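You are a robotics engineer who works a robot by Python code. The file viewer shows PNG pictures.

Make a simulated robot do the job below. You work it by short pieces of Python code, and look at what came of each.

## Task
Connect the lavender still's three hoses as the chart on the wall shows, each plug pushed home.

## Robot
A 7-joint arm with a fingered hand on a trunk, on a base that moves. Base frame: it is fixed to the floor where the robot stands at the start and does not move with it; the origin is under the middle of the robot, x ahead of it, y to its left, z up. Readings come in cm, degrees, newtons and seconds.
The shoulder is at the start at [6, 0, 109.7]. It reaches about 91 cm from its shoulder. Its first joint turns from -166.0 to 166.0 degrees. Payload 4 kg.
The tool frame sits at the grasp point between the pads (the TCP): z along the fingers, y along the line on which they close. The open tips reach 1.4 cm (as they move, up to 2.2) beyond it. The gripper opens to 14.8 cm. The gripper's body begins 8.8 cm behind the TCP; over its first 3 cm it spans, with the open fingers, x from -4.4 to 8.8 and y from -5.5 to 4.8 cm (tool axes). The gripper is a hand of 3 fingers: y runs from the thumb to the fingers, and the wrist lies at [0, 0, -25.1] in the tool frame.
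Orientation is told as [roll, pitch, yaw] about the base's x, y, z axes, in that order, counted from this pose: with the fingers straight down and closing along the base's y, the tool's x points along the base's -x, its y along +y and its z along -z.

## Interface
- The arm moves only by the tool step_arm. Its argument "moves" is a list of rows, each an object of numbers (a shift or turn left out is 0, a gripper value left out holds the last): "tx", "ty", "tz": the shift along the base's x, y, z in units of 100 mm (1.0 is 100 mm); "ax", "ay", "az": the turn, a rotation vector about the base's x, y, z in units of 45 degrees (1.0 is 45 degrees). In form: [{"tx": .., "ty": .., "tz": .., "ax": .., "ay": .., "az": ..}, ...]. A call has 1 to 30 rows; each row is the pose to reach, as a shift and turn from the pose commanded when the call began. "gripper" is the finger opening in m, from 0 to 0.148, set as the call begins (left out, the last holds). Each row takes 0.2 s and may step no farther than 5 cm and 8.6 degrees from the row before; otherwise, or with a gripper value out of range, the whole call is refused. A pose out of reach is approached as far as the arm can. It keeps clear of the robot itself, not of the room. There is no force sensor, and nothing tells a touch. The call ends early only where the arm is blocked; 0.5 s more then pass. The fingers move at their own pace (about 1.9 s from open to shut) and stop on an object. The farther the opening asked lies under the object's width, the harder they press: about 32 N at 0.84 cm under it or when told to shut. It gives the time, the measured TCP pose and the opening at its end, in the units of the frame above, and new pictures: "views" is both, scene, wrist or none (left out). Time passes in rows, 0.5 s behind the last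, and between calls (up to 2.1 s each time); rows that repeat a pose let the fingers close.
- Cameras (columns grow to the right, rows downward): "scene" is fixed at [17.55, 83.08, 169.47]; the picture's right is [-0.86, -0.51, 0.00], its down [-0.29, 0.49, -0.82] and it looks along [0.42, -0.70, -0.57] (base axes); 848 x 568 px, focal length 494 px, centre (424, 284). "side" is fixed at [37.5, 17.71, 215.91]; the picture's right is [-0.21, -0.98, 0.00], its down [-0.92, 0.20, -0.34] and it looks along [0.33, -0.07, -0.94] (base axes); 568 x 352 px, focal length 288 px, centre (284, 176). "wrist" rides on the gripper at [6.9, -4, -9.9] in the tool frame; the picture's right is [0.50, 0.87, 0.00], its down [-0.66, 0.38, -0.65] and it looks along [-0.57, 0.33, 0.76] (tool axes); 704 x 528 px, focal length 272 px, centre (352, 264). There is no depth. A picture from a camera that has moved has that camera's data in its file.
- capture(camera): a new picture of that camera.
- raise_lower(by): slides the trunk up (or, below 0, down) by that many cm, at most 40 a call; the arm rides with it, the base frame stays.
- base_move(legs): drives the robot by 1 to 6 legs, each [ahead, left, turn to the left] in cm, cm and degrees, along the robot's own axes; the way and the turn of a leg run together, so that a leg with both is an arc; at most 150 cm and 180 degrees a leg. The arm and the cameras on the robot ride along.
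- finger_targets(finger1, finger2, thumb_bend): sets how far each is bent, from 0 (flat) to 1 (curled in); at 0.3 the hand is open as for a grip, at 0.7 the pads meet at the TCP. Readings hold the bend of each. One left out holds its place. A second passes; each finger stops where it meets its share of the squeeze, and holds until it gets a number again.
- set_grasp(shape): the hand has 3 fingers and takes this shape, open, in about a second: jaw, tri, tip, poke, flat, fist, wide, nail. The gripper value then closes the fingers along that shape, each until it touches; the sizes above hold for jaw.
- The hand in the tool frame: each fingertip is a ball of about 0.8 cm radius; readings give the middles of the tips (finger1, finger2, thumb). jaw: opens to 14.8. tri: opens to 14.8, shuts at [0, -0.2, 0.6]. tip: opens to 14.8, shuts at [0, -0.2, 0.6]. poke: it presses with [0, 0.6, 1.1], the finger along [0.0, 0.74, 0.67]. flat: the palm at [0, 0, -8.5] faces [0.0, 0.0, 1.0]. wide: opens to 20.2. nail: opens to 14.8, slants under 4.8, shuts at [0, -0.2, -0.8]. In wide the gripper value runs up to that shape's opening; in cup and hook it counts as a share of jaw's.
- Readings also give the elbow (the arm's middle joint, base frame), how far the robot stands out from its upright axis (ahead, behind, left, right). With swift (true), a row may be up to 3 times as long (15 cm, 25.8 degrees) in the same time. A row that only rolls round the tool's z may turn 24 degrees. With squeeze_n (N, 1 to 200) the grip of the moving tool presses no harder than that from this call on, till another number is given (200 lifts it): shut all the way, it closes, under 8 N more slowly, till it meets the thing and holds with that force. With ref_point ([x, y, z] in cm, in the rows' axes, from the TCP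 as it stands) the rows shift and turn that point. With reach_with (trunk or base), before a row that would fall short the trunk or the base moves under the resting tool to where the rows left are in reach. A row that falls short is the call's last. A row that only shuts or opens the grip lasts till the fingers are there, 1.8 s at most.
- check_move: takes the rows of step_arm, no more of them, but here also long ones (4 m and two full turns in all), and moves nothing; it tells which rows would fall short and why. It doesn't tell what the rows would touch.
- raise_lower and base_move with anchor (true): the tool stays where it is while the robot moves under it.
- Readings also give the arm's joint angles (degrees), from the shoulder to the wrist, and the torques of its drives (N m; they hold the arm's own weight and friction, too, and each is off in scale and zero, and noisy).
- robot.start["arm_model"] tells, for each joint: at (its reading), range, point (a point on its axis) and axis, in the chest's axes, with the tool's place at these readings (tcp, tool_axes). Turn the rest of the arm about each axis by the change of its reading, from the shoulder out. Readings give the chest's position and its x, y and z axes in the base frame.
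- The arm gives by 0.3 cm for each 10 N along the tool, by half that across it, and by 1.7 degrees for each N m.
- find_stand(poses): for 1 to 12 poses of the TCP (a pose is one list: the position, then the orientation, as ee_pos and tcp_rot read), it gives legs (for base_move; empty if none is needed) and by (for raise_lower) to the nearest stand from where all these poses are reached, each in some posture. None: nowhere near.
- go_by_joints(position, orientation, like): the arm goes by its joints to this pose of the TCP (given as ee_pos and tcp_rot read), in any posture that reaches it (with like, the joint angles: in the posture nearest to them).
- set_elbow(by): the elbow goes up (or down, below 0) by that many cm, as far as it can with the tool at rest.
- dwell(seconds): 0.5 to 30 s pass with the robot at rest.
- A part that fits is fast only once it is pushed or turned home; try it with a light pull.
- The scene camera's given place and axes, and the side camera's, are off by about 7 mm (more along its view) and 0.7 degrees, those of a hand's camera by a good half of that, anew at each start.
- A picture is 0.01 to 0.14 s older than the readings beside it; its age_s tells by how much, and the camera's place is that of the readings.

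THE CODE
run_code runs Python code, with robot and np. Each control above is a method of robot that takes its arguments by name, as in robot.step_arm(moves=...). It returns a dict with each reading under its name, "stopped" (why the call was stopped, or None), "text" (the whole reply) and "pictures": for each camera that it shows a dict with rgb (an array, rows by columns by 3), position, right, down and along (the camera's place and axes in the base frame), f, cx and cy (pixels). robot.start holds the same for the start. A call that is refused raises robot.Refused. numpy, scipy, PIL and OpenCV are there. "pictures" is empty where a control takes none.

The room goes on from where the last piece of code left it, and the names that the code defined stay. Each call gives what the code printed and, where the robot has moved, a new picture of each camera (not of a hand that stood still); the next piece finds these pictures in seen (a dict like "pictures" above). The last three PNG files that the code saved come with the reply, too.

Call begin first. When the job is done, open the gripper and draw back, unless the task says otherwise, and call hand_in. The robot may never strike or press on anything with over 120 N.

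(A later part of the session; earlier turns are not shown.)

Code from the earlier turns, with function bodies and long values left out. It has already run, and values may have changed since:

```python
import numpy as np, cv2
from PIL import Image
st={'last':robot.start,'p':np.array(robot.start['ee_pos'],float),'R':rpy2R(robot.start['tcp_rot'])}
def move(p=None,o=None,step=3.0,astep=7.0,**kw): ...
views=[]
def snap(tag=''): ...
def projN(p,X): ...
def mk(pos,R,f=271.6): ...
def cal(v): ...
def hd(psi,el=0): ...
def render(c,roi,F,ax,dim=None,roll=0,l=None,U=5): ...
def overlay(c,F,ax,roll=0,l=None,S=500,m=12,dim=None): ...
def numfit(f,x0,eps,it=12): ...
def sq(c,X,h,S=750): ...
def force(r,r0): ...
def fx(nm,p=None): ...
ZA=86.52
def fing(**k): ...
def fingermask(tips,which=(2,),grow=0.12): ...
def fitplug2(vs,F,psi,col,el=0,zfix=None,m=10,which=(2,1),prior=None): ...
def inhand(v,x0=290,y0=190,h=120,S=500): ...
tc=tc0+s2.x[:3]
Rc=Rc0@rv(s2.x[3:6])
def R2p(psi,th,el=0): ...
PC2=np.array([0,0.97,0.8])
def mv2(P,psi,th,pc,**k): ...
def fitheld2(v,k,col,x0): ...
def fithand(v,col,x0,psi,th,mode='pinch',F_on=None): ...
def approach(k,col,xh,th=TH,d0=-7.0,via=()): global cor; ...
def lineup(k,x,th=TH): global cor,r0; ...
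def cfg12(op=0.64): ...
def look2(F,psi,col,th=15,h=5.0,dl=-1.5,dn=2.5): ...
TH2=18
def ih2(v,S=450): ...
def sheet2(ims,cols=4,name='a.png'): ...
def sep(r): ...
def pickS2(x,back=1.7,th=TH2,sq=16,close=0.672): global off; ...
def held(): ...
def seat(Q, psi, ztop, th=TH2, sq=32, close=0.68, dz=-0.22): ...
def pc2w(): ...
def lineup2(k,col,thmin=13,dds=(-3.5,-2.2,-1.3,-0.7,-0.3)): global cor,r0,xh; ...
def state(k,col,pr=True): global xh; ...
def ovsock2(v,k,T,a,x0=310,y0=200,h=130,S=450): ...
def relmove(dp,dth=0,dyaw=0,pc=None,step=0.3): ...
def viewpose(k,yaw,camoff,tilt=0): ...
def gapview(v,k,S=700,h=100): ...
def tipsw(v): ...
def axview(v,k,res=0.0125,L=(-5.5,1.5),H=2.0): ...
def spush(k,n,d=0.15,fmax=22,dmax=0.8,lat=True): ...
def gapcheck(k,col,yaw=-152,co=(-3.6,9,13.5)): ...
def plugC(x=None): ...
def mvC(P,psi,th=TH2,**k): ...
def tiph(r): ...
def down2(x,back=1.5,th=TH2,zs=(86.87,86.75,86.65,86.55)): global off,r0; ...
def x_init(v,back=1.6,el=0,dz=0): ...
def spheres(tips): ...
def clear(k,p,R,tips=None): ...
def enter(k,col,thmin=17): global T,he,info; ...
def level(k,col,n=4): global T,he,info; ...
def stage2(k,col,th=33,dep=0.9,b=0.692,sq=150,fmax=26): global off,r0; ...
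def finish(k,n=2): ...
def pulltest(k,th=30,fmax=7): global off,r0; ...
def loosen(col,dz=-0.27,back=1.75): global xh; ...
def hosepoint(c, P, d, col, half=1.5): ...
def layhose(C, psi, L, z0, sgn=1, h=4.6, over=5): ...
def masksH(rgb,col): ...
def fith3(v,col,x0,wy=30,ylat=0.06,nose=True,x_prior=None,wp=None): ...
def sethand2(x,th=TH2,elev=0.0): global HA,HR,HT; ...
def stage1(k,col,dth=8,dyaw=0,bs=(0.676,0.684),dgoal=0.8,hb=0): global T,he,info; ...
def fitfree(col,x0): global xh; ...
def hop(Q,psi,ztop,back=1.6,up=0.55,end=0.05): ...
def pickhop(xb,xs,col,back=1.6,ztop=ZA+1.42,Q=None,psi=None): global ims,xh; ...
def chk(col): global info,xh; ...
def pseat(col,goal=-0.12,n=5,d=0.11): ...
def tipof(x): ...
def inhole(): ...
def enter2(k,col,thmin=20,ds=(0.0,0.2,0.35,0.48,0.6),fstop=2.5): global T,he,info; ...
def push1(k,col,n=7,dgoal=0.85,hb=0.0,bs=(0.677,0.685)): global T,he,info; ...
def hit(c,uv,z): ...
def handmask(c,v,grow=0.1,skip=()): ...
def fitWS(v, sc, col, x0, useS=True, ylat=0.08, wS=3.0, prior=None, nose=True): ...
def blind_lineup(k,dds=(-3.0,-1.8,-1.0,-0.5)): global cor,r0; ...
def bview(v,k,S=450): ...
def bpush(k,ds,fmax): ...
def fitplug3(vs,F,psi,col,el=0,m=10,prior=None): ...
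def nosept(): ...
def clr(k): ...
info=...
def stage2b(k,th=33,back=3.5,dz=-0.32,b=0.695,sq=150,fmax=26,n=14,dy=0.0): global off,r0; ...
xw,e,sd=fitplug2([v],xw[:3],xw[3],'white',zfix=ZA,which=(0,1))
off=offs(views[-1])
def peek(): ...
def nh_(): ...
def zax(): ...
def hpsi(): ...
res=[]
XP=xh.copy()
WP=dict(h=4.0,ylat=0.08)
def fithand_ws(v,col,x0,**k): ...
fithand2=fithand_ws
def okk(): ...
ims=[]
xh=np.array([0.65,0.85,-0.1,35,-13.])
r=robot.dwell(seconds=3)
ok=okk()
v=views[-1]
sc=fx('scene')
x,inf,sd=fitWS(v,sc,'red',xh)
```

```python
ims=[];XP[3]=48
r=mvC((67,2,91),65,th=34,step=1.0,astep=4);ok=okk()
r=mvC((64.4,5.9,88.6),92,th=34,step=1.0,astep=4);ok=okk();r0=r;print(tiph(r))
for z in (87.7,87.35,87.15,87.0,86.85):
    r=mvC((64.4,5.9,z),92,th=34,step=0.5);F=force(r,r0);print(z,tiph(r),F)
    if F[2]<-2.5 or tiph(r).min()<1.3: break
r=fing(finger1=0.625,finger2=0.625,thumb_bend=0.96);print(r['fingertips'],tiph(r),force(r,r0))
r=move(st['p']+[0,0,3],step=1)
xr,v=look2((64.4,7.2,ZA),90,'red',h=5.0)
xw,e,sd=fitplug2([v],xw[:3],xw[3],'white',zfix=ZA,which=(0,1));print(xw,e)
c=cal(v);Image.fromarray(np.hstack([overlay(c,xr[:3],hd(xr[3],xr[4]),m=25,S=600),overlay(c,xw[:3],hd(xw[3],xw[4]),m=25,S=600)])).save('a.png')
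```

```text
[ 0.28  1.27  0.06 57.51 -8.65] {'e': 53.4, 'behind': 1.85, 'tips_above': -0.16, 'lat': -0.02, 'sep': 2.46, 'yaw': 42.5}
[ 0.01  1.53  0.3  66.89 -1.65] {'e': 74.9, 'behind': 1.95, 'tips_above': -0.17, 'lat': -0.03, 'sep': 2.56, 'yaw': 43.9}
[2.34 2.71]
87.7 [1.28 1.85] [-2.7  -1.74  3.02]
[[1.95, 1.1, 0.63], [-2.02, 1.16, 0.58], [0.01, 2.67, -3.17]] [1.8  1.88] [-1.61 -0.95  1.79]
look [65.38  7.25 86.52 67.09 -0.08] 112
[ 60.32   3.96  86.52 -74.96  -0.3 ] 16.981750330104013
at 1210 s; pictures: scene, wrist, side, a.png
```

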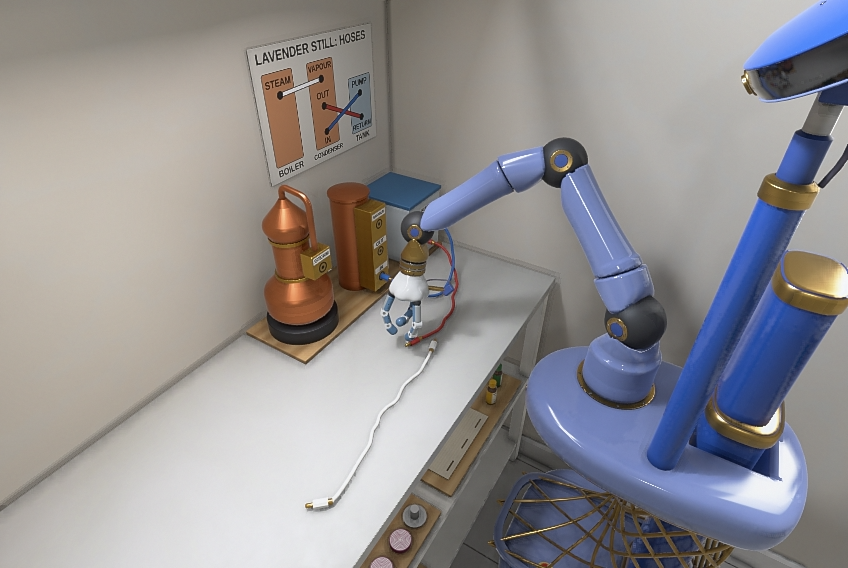

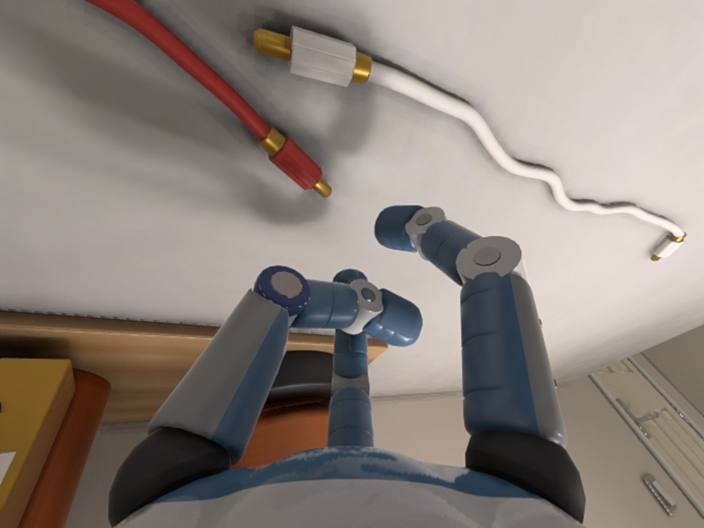

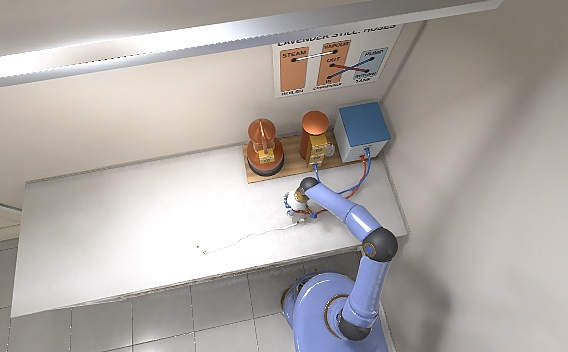

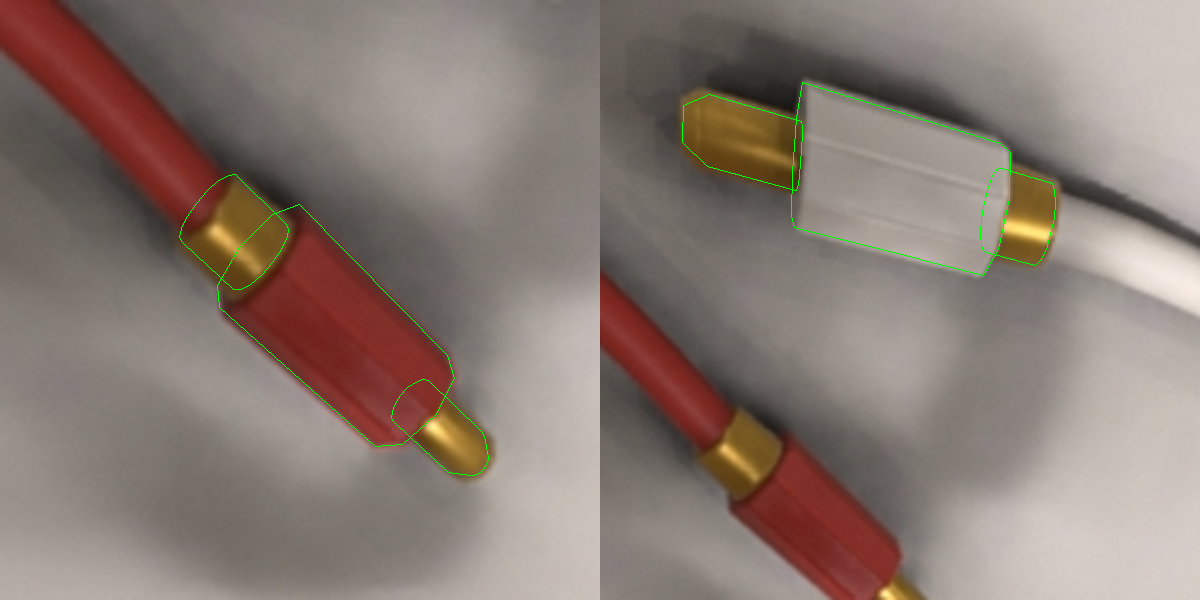

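```python
print(PC2)
def fitC(v,col,x0,nose=True,ylat=0.07,prior=None,which=(0,2),bodyf=None):
    R=R2p(0,TH2);tp=-R@PC2;c=mk(tp+R@tc,R@Rc);c['rgb']=v['rgb']
    T=np.array(v['tips']);t1=tp+R@T[0];t2=tp+R@T[1];mid=(t1+t2)/2;dl=t1-t2
    roi=(315,215,450,315);sl=(slice(roi[1],roi[3]),slice(roi[0],roi[2]))
    b,bd=masksH(v['rgb'][sl],col)
    if bodyf is not None: bd=bodyf(v['rgb'][sl])
    b,bd=[None if q is None else cv2.GaussianBlur(q,(0,0),0.6) for q in (b,bd)]
    w=1.0-fingermask(v['tips'],which,0.03)[sl]
    x=np.array(x0,float)
    for rad in (15,7):
        im0=render(c,roi,x[:3],hd(x[3],x[4]));w2=w*cv2.dilate((im0[...,:2].sum(-1)>0.3).astype(np.uint8),np.ones((rad,rad),np.uint8));wb=w2.copy()
        if not nose:
            u=projN(c,np.array([x[:3]-2.0*hd(x[3],x[4])]))[0,0]-roi[0];wb[:,int(u):]=0
        def f(x):
            a=hd(x[3],x[4]);im=render(c,roi,x[:3],a);out=[((im[...,0]-b)*wb).ravel()]
            if bd is not None: out.append(((im[...,1]-bd)*w2*(1-cv2.dilate(im[...,2],np.ones((7,7))))).ravel()*0.8)
            q=x[:3]+a*((mid-x[:3])@a);out.append([(q[1]-mid[1])/ylat*2])
            if prior is not None: out.append(prior(x))
            return np.concatenate(out)
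        x,e,sd=numfit(f,x,[.04]*3+[1,1.5],12)
    a=hd(x[3],x[4]);q=x[:3]+a*((mid-x[:3])@a)
    return x,dict(e=round(e,1),behind=round(float((x[:3]-mid)@a),2),tips_above=round(float(mid[2]-q[2]),2),lat=round(float(q[1]-mid[1]),2),yaw=round(float(np.degrees(np.arctan2(-dl[0],dl[1]))),1),sep=round(float(np.linalg.norm(dl)),2),sd=np.round(sd[3:],1).tolist()),c
FC=dict(nose=True)
fithand2=lambda v,col,x0,**k: fitC(v,col,x0,**FC)
THP=15;ims=[]
r=fing(finger1=0.644,finger2=0.644)
r=down2(xr,3.1,th=THP,zs=(86.97,86.88,86.8))
xh=np.array([3.1,0,-0.2,0,TH2-THP]);chk('red')
robot.step_arm(moves=[{'tx':0}],squeeze_n=24)
r=fing(finger1=0.686,finger2=0.686);print(r['bend'],r['fingertips'][:2],force(r,r0),tiph(r));chk('red')
sheet2(ims+[inhand(views[-1],310,200,140,450)],3)
```

```text
[0.   0.97 0.8 ]
86.97 [1.32 1.33] [ 1.01  0.11 -1.67]
86.88 [1.3  1.31] [ 0.44  0.4  -1.49]
86.8 [1.28 1.29] [ 1.26  0.76 -2.24]
[ 3.24  0.06 -0.08  1.16  2.19] {'e': 16.8, 'behind': 3.24, 'tips_above': 0.38, 'lat': -0.0, 'yaw': -0.7, 'sep': 3.45, 'sd': [1.8, 1.8]}
[0.68, 0.67, 0.97] [[1.12, 0.44, 0.74], [-1.11, 0.58, 0.64]] [ 1.07  0.02 -4.57] [1.1  1.23]
[ 3.34  0.06 -2.73  1.23 21.85] {'e': 0.0, 'behind': 2.54, 'tips_above': 3.63, 'lat': 0.0, 'yaw': 2.6, 'sep': 2.24, 'sd': [22071.3, 47386.5]}
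at 1219 s; pictures: scene, wrist, side, a.png
```

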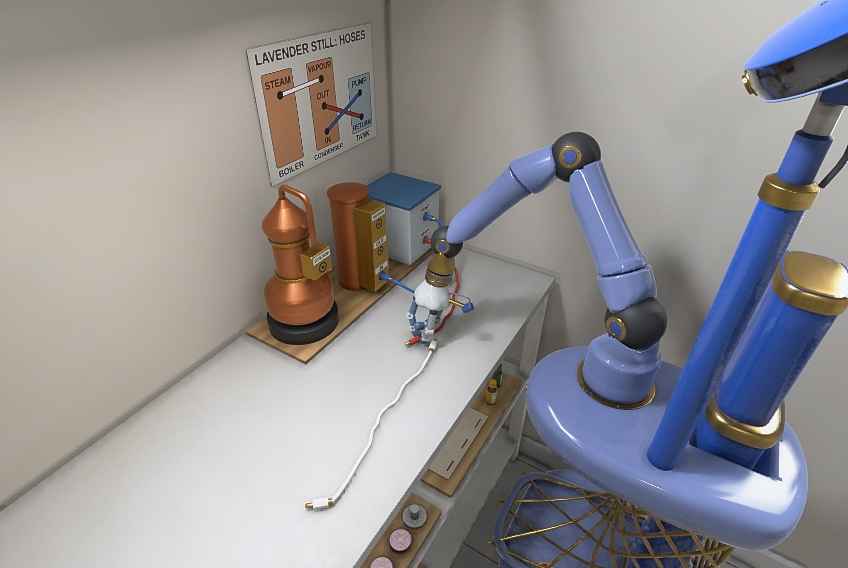

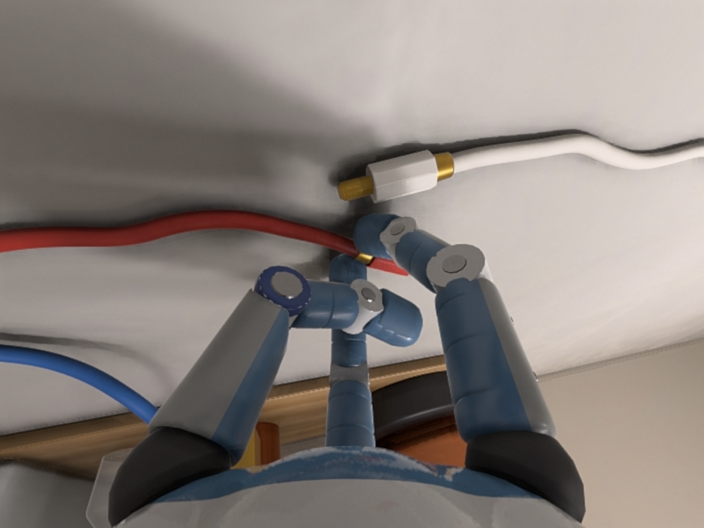

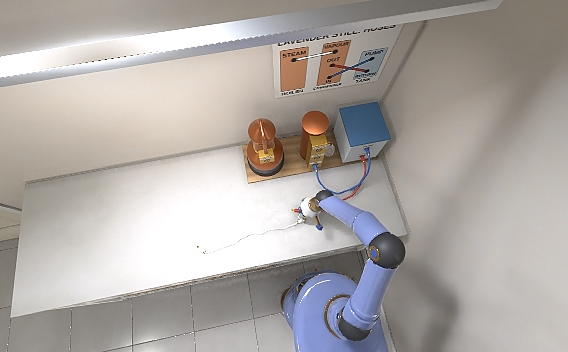

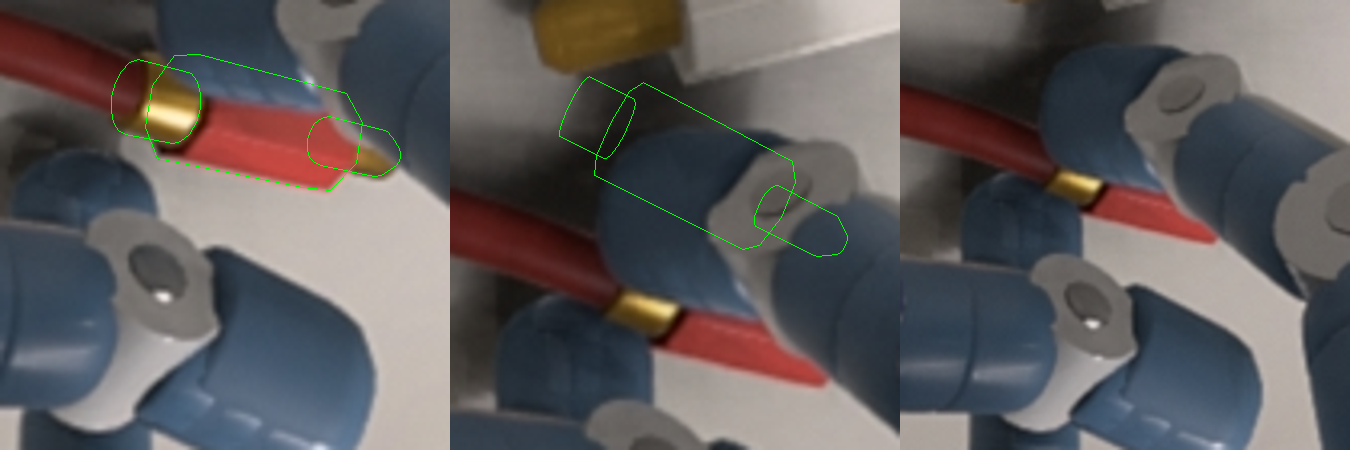

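```python
def fitC(v,col,x0,nose=True,ylat=0.07,prior=None,which=(0,2),bodyf=None):
    R=R2p(0,TH2);tp=-R@PC2;c=mk(tp+R@tc,R@Rc);c['rgb']=v['rgb']
    T=np.array(v['tips']);t1=tp+R@T[0];t2=tp+R@T[1];mid=(t1+t2)/2;dl=t1-t2
    roi=(315,215,450,315);sl=(slice(roi[1],roi[3]),slice(roi[0],roi[2]))
    b,bd=masksH(v['rgb'][sl],col)
    if bodyf is not None: bd=bodyf(v['rgb'][sl])
    b,bd=[None if q is None else cv2.GaussianBlur(q,(0,0),0.6) for q in (b,bd)]
    x=np.array(x0,float)
    sil=fingermask(v['tips'],which,0.06)[sl].astype(np.float32)
    pc_=((b+(bd if bd is not None else 0))>0.6).astype(np.uint8)
    # finger pixels: inside the model silhouette and not plug-coloured; trimmed where the true finger edge is seen
    w=1.0-sil*(1-pc_)
    for rad in (15,7):
        im0=render(c,roi,x[:3],hd(x[3],x[4]));w2=w*cv2.dilate((im0[...,:2].sum(-1)>0.3).astype(np.uint8),np.ones((rad,rad),np.uint8));wb=w2.copy()
        if not nose:
            u=projN(c,np.array([x[:3]-2.0*hd(x[3],x[4])]))[0,0]-roi[0];wb[:,int(u):]=0
        def f(x):
            a=hd(x[3],x[4]);im=render(c,roi,x[:3],a);out=[((im[...,0]-b)*wb).ravel()]
            if bd is not None: out.append(((im[...,1]-bd)*w2*(1-cv2.dilate(im[...,2],np.ones((7,7))))).ravel()*0.8)
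            q=x[:3]+a*((mid-x[:3])@a);out.append([(q[1]-mid[1])/ylat*2])
            if prior is not None: out.append(prior(x))
            return np.concatenate(out)
        x,e,sd=numfit(f,x,[.04]*3+[1,1.5],12)
    a=hd(x[3],x[4]);q=x[:3]+a*((mid-x[:3])@a)
    return x,dict(e=round(e,1),behind=round(float((x[:3]-mid)@a),2),tips_above=round(float(mid[2]-q[2]),2),lat=round(float(q[1]-mid[1]),2),yaw=round(float(np.degrees(np.arctan2(-dl[0],dl[1]))),1),sep=round(float(np.linalg.norm(dl)),2),sd=np.round(sd[3:],1).tolist()),c
XP=np.array([2.9,0,-0.2,1,3.]);FC=dict(nose=True,prior=lambda x:[(x[3]-XP[3])/5*2])
ims=[];xh=XP.copy();chk('red')
r=move(st['p']+[0,0,0.5],step=0.3);print(r['fingertips'][:2]);chk('red')
r=move(st['p']+[0,0,1.0],step=0.5);r=robot.dwell(seconds=1.5);st['last']=r;print(r['fingertips'][:2]);chk('red')
m=fingermask(views[-1]['tips'],(0,2),0.06);im=views[-1]['rgb'].copy();cs,_=cv2.findContours(m,cv2.RETR_LIST,cv2.CHAIN_APPROX_NONE);cv2.drawContours(im,cs,-1,(0,255,0),1)
sheet2(ims+[inhand({'rgb':im},310,200,140,450),sq(fx('scene'),st['p']+[0.5,1.5,0],18,450)],3)
```

```text
[2.9  0.12 0.2  1.94 6.62] {'e': 6.6, 'behind': 3.38, 'tips_above': 0.15, 'lat': 0.0, 'yaw': 2.6, 'sep': 2.24, 'sd': [2.0, 3.2]}
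[[1.1, 0.59, 0.63], [-1.05, 0.62, 0.57]]
[2.95 0.1  0.2  1.29 6.47] {'e': 6.0, 'behind': 3.35, 'tips_above': 0.25, 'lat': 0.0, 'yaw': 0.3, 'sep': 2.15, 'sd': [2.4, 4.7]}
[[1.1, 0.59, 0.63], [-1.05, 0.62, 0.57]]
[2.97 0.09 0.2  1.07 6.68] {'e': 6.6, 'behind': 3.37, 'tips_above': 0.27, 'lat': -0.0, 'yaw': 0.3, 'sep': 2.15, 'sd': [2.3, 4.0]}
at 1222 s; pictures: scene, wrist, side, a.png
```

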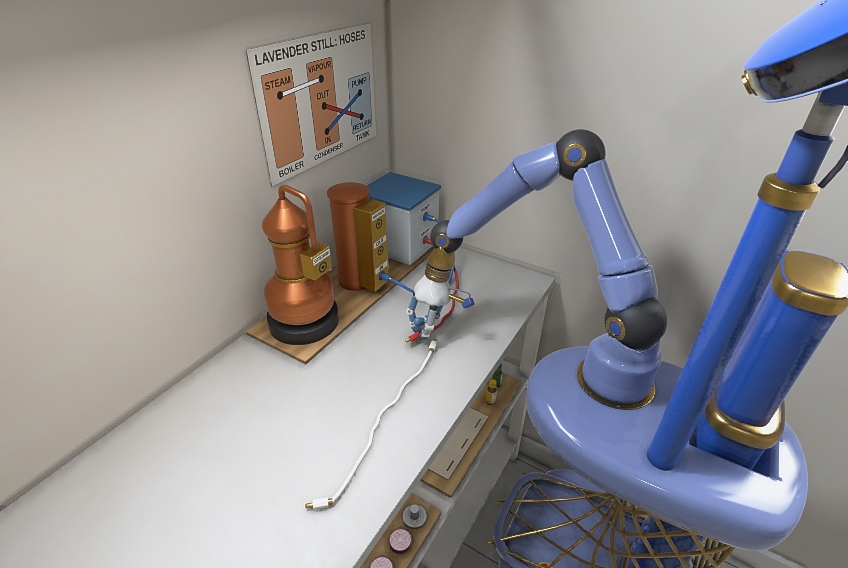

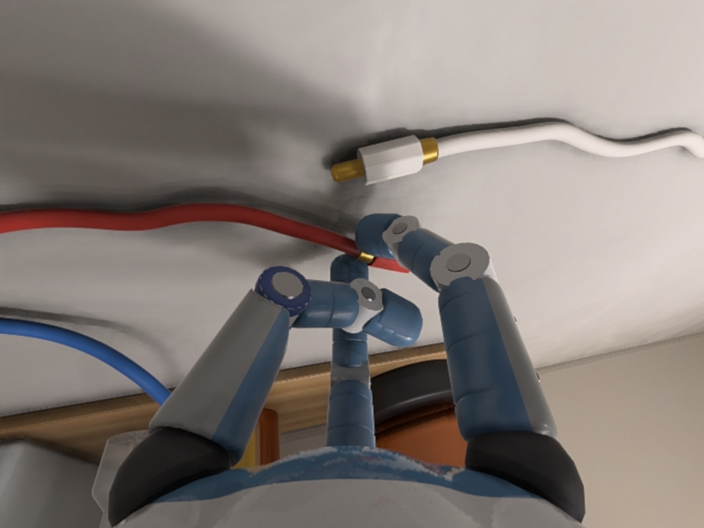

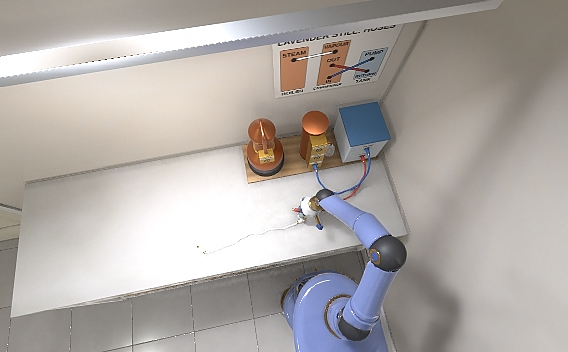

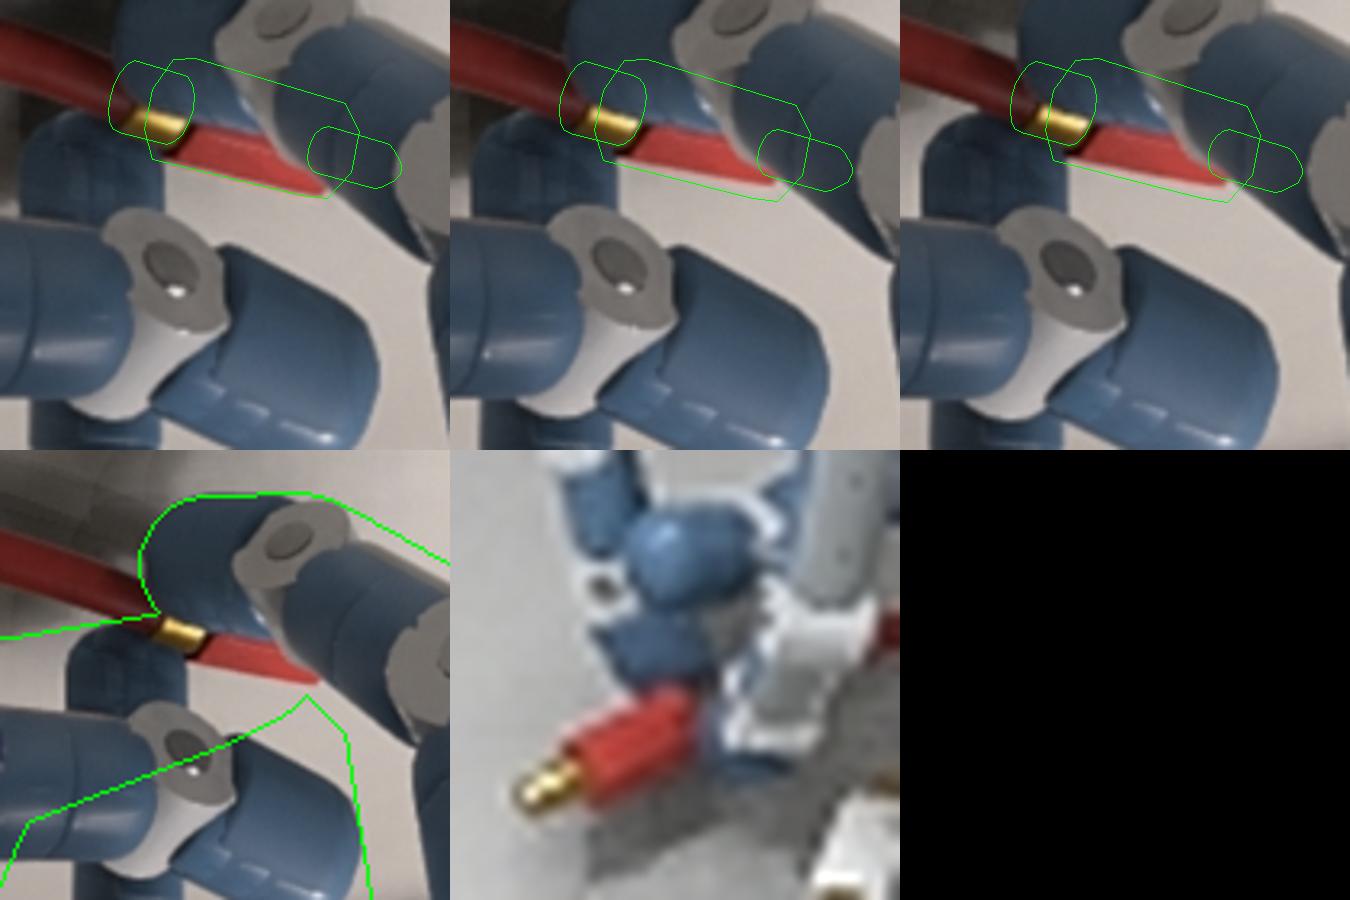

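```python
FC['which']=(0,);ims=[];xh=XP.copy();chk('red')
# hop onto the white plug: red shoulder about level with the white's front face + 0.2
psi=xw[3]+180;a_=hd(psi);Sh=xw[:3]+a_*0.0      # shoulder position
Pp=Sh-a_*(xh[0]-2.65+0.0)
T_=np.array(st['last']['fingertips'][:2]).mean(0);print(Pp,psi,st['p']+off+st['R']@PC2)
z0=(st['p']+off+st['R']@PC2)[2]
r=mv2((62.5,4.0,z0+0.7),85,THP,PC2,step=0.7,astep=4)
r=mv2((Pp[0],Pp[1],z0+0.7),psi-xh[3],THP,PC2,step=0.7,astep=4);r0=r;chk('red');print(r['fingertips'][:2],tiph(r))
sheet2(ims+[sq(fx('scene'),np.array([60,5,88.]),18,450)],3)
```

```text
[3.06 0.26 0.11 3.88 6.13] {'e': 12.7, 'behind': 3.46, 'tips_above': 0.34, 'lat': 0.0, 'yaw': 0.3, 'sep': 2.15, 'sd': [1.8, 2.4]}
[60.42  3.57 86.52] 105.03882935463855 [64.17  4.39 88.3 ]
[2.99 0.29 0.17 3.35 5.49] {'e': 26.1, 'behind': 3.4, 'tips_above': 0.26, 'lat': -0.0, 'yaw': 0.3, 'sep': 2.29, 'sd': [1.7, 2.2]}
[[1.24, 0.6, 0.59], [-1.05, 0.62, 0.57]] [3.48 3.51]
at 1225 s; pictures: scene, wrist, side, a.png
```

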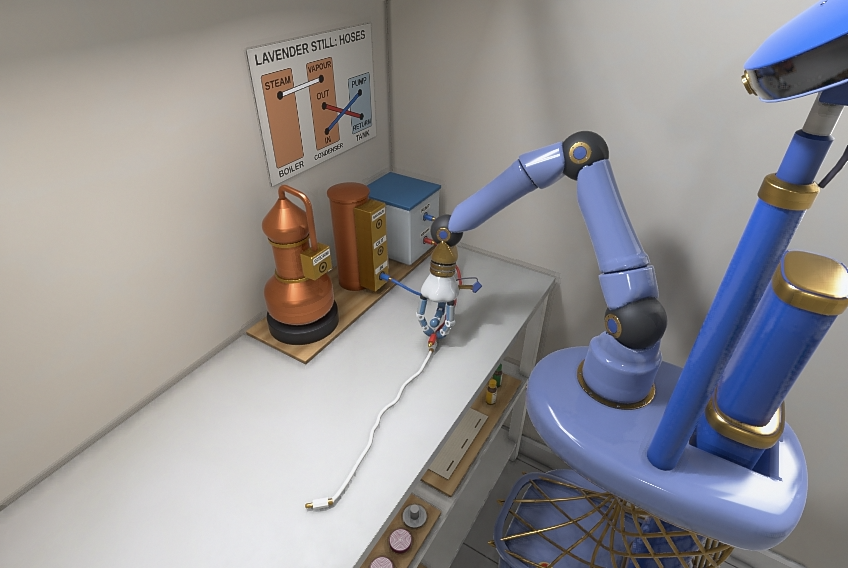

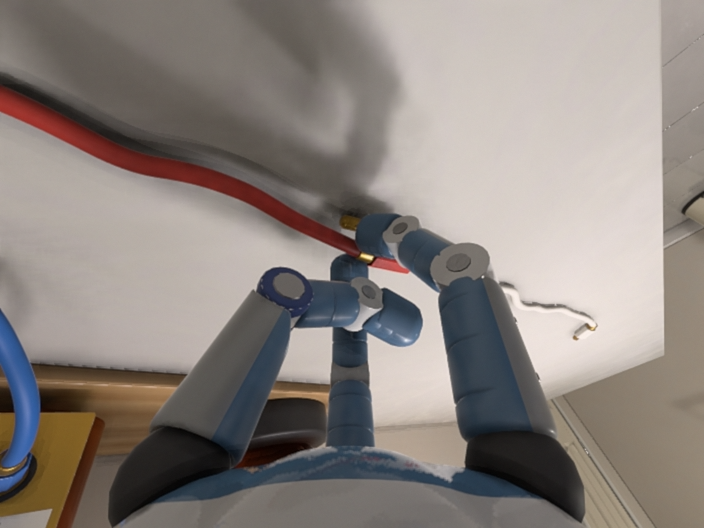

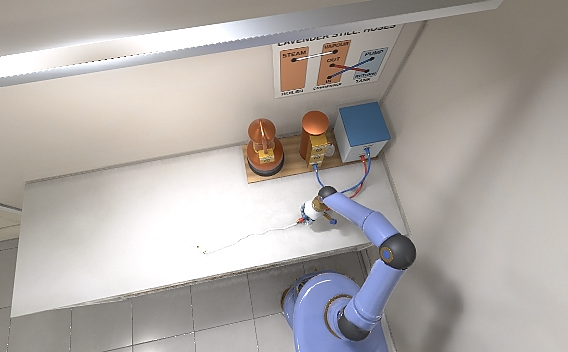

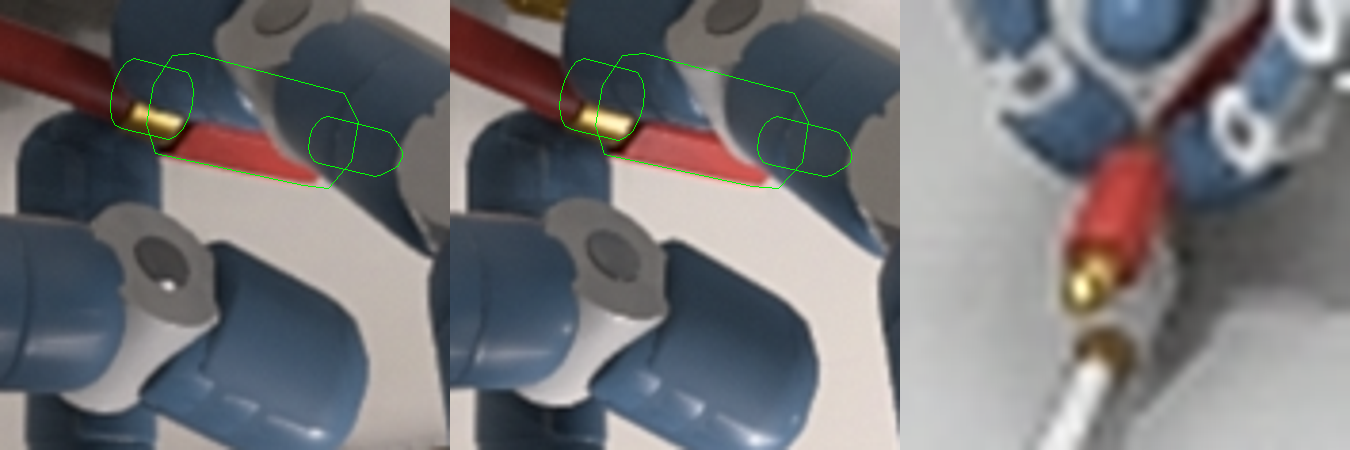

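```python
ims=[]
psih=psi-3.3;Pp2=Pp+np.array([-0.12,-0.05,0])
for z in (88.45,88.2,88.08):
    r=mv2((Pp2[0],Pp2[1],z),psih,THP,PC2,step=0.4);print(z,tiph(r),force(r,r0))
chk('red');ims.append(sq(fx('scene'),np.array([60,5,88.]),18,450))
r=fing(finger1=0.666,finger2=0.666);print(r['fingertips'][:2]);chk('red')
r=mv2((Pp2[0],Pp2[1],87.72),psih,THP,PC2,step=0.3);print(tiph(r),force(r,r0));xh[2]+=0.3;chk('red');ims.append(sq(fx('scene'),np.array([60,5,88.]),18,450))
sheet2(ims,3)
```

```text
88.45 [2.81 2.83] [-0.74 -0.43 -0.22]
88.2 [2.62 2.65] [-1.88 -0.66  1.47]
88.08 [2.59 2.62] [-1.44 -0.17 -0.19]
[ 2.82  0.14  0.77  0.77 15.19] {'e': 29.8, 'behind': 3.3, 'tips_above': 0.19, 'lat': -0.0, 'yaw': 0.3, 'sep': 2.29, 'sd': [1.3, 1.6]}
[[1.37, 0.83, 0.58], [-1.35, 0.82, 0.63]]
[ 3.05 -0.5   0.44 -8.78  6.89] {'e': 48.9, 'behind': 3.3, 'tips_above': 0.1, 'lat': -0.01, 'yaw': 0.1, 'sep': 2.72, 'sd': [0.7, 0.8]}
[2.24 2.25] [-1.11 -0.22  2.46]
[ 3.03 -0.46  0.82 -8.35  6.06] {'e': 48.6, 'behind': 3.32, 'tips_above': -0.3, 'lat': -0.01, 'yaw': -0.1, 'sep': 2.67, 'sd': [0.6, 0.7]}
at 1229 s; pictures: scene, wrist, side, a.png
```

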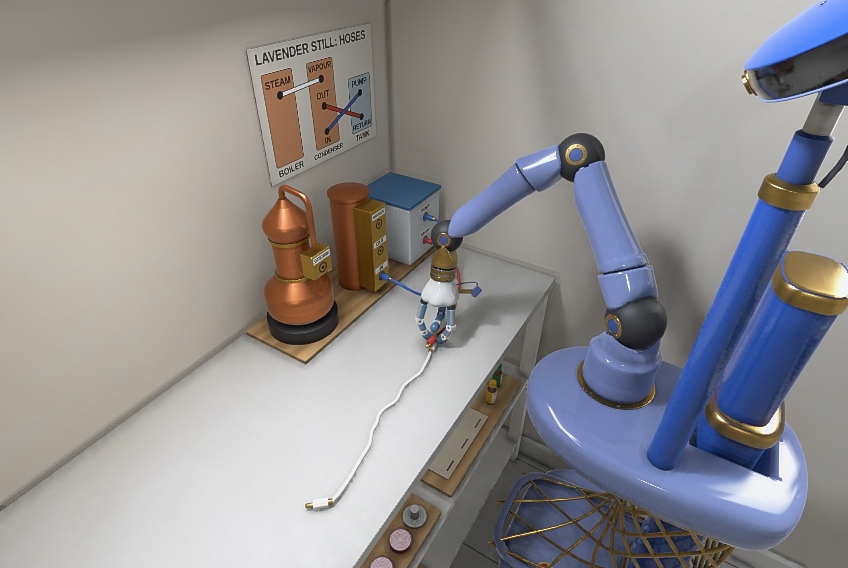

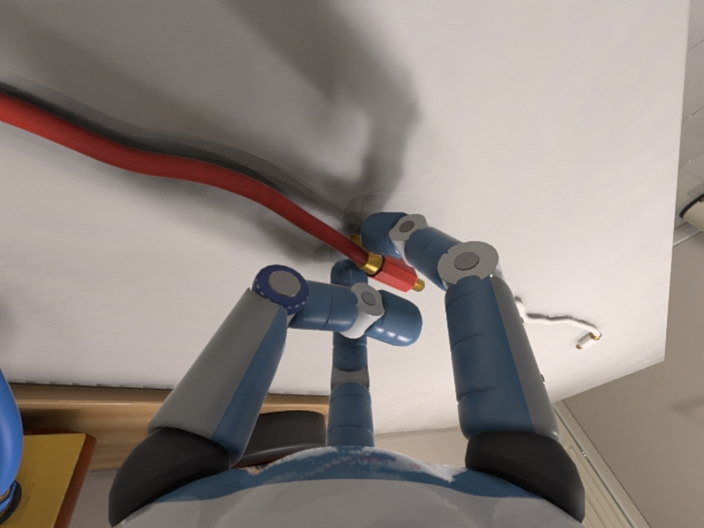

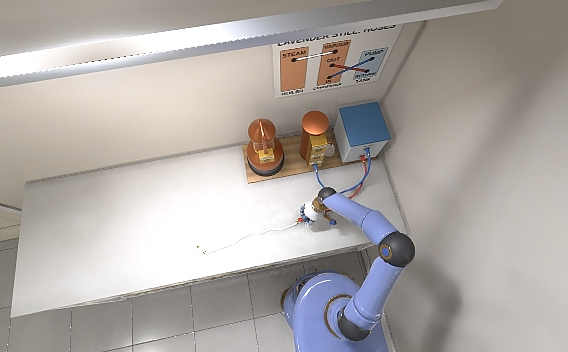

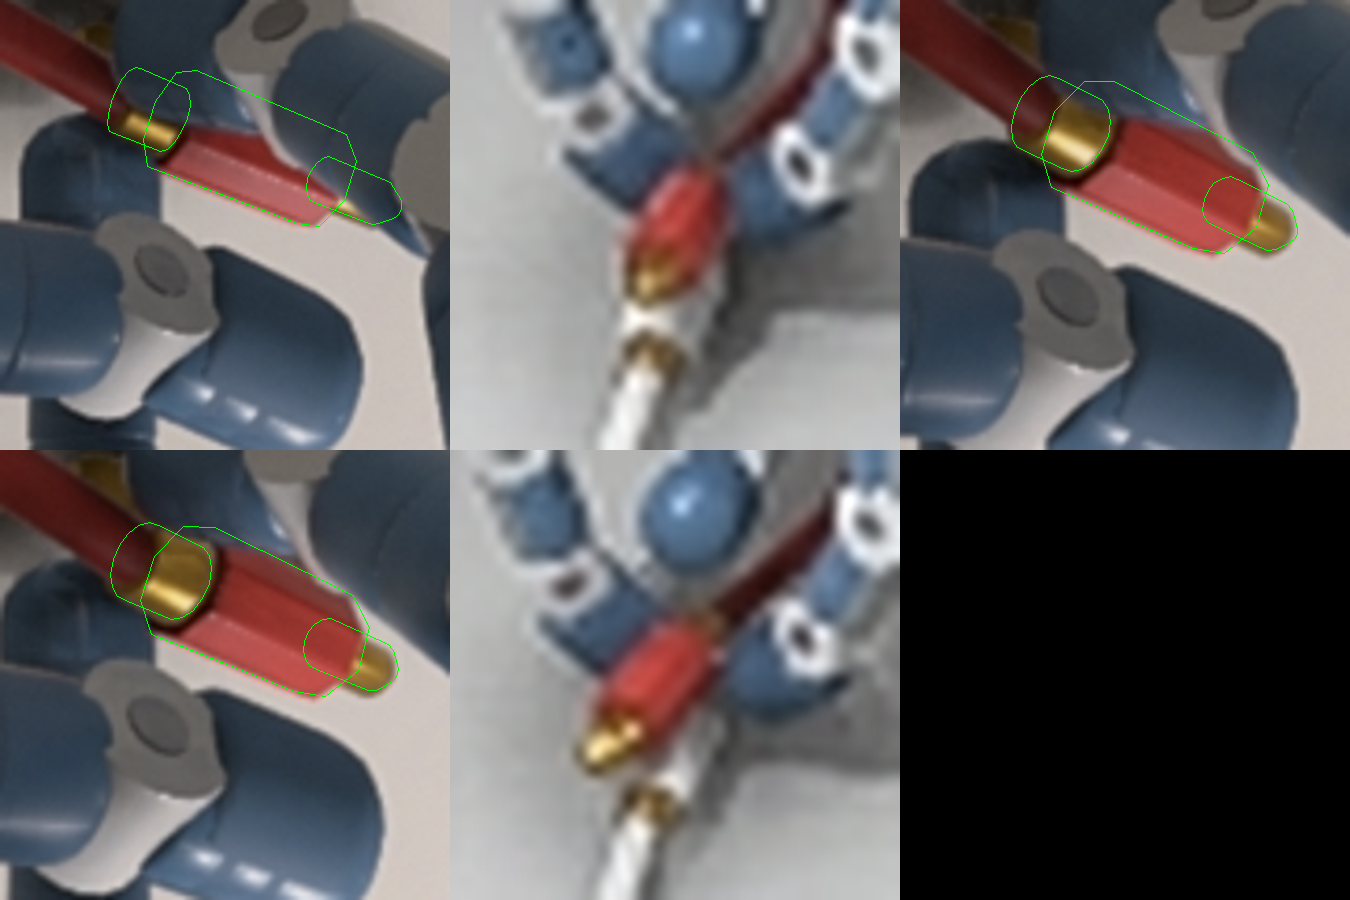

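```python
ims=[];XP[3]=-1;FC['prior']=lambda x:[(x[3]-XP[3])/15*2]
Pp3=Pp2+0.12*hd(psih-7)
r=mv2((Pp3[0],Pp3[1],87.83),psih-7,THP,PC2,step=0.3,astep=2.5);xh[3]+=7;xh[1]+=0.37;xh[0]-=0.1;xh[2]-=0.1;chk('red')
r=fing(finger1=0.686,finger2=0.686);print(r['bend'],r['fingertips'][:2],force(r,r0),tiph(r));xh[0]-=0.15;chk('red')
r=move(st['p']+[0,0,0.5],step=0.3);r=robot.dwell(seconds=2);st['last']=r;print(r['fingertips'][:2]);chk('red')
sheet2(ims+[sq(fx('scene'),np.array([60,5,88.]),18,450)],2)
```

```text
[ 3.04 -0.28  0.68 -5.43  4.35] {'e': 31.1, 'behind': 3.29, 'tips_above': -0.26, 'lat': -0.0, 'yaw': -0.1, 'sep': 2.67, 'sd': [0.6, 0.7]}
[0.67, 0.68, 0.98] [[1.07, 0.47, 0.59], [-1.11, 0.61, 0.64]] [-0.5  -0.28 -0.03] [2.12 2.11]
[ 2.94 -0.03  0.83 -0.09  9.14] {'e': 17.1, 'behind': 3.49, 'tips_above': -0.24, 'lat': -0.0, 'yaw': 3.9, 'sep': 2.19, 'sd': [1.1, 1.2]}
[[1.1, 0.63, 0.66], [-1.03, 0.59, 0.6]]
[ 2.93  0.01  0.86 -0.26  8.7 ] {'e': 18.8, 'behind': 3.41, 'tips_above': -0.3, 'lat': -0.0, 'yaw': -1.5, 'sep': 2.13, 'sd': [0.9, 1.1]}
at 1234 s; pictures: scene, wrist, side, a.png
```

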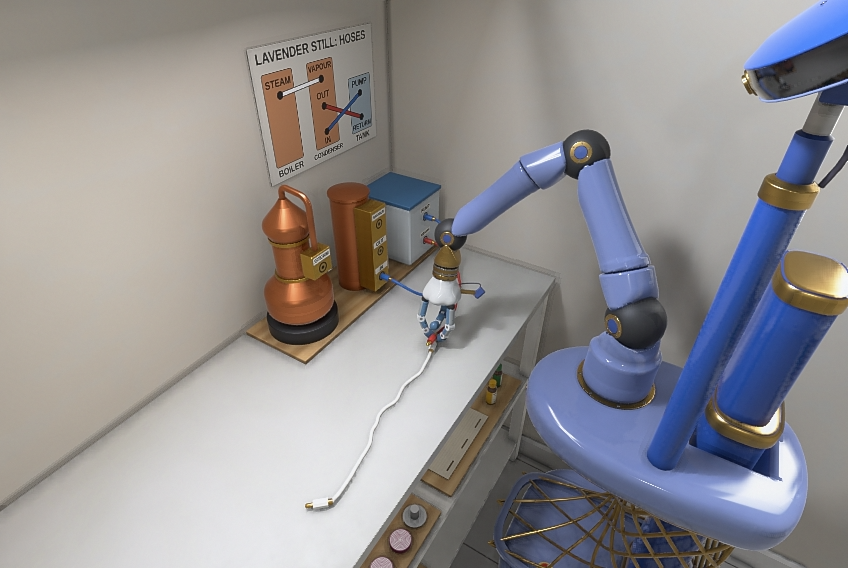

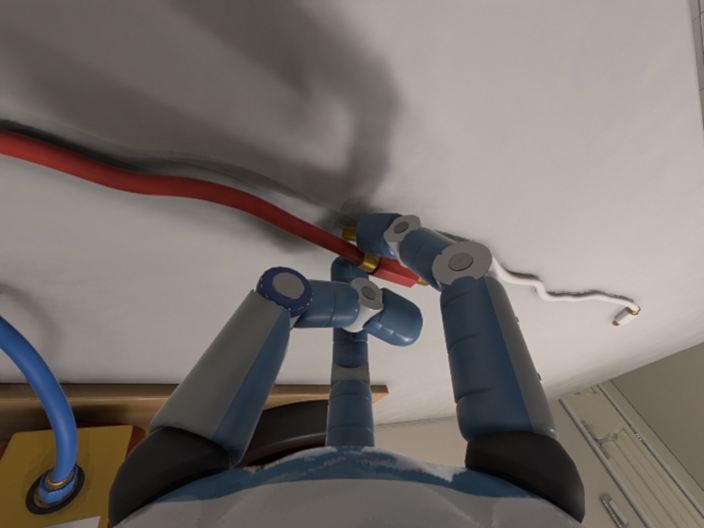

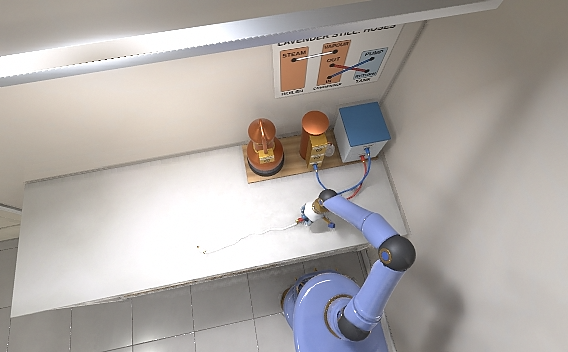

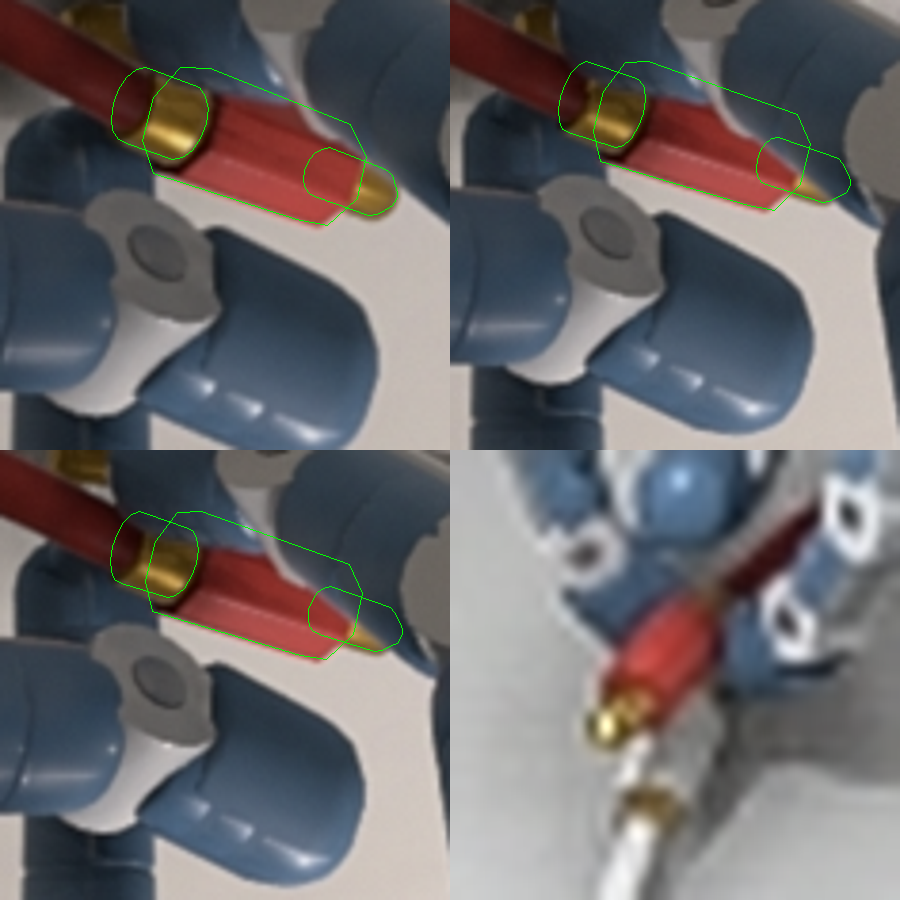

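```python
ims=[]
def okk(): chk('red');return 1.9<info['sep']<2.6 and info['e']<120 and abs(xh[3])<20 and abs(xh[4]-9)<15
r=move(st['p']+[1,0,2.5],step=0.7);ok=okk()
x,inf,sd=fitWS(views[-1],fx('scene'),'red',xh);print('WS',x,inf)
for P,psi_ in (((64,1,93),60),((68,-3,97),25),((72,-6.3,100.3),0)):
    if ok: r=mv2(P,psi_,10,PC2,step=1.0,astep=4);ok=okk();print(r['fingertips'][:2])
sheet2(ims,3)
```

```text
[ 2.92  0.01  0.9  -0.45  9.39] {'e': 19.9, 'behind': 3.41, 'tips_above': -0.29, 'lat': -0.0, 'yaw': -1.5, 'sep': 2.13, 'sd': [0.9, 1.0]}
WS [ 2.95  0.09  0.94  1.2  10.7 ] {'e': 80.0, 'behind': 3.45, 'tips_above': -0.25, 'lat': -0.02, 'sep': 2.13}
[ 2.94  0.02  0.94 -0.23 10.13] {'e': 17.7, 'behind': 3.44, 'tips_above': -0.28, 'lat': -0.0, 'yaw': -1.5, 'sep': 2.13, 'sd': [0.9, 1.0]}
[[1.1, 0.63, 0.66], [-1.03, 0.59, 0.6]]
[ 3.01 -0.34  1.05 -5.95 15.11] {'e': 257.3, 'behind': 3.57, 'tips_above': -0.07, 'lat': -0.02, 'yaw': -1.5, 'sep': 2.13, 'sd': [0.6, 0.7]}
[[1.1, 0.63, 0.66], [-1.03, 0.59, 0.6]]
at 1239 s; pictures: scene, wrist, side, a.png
```

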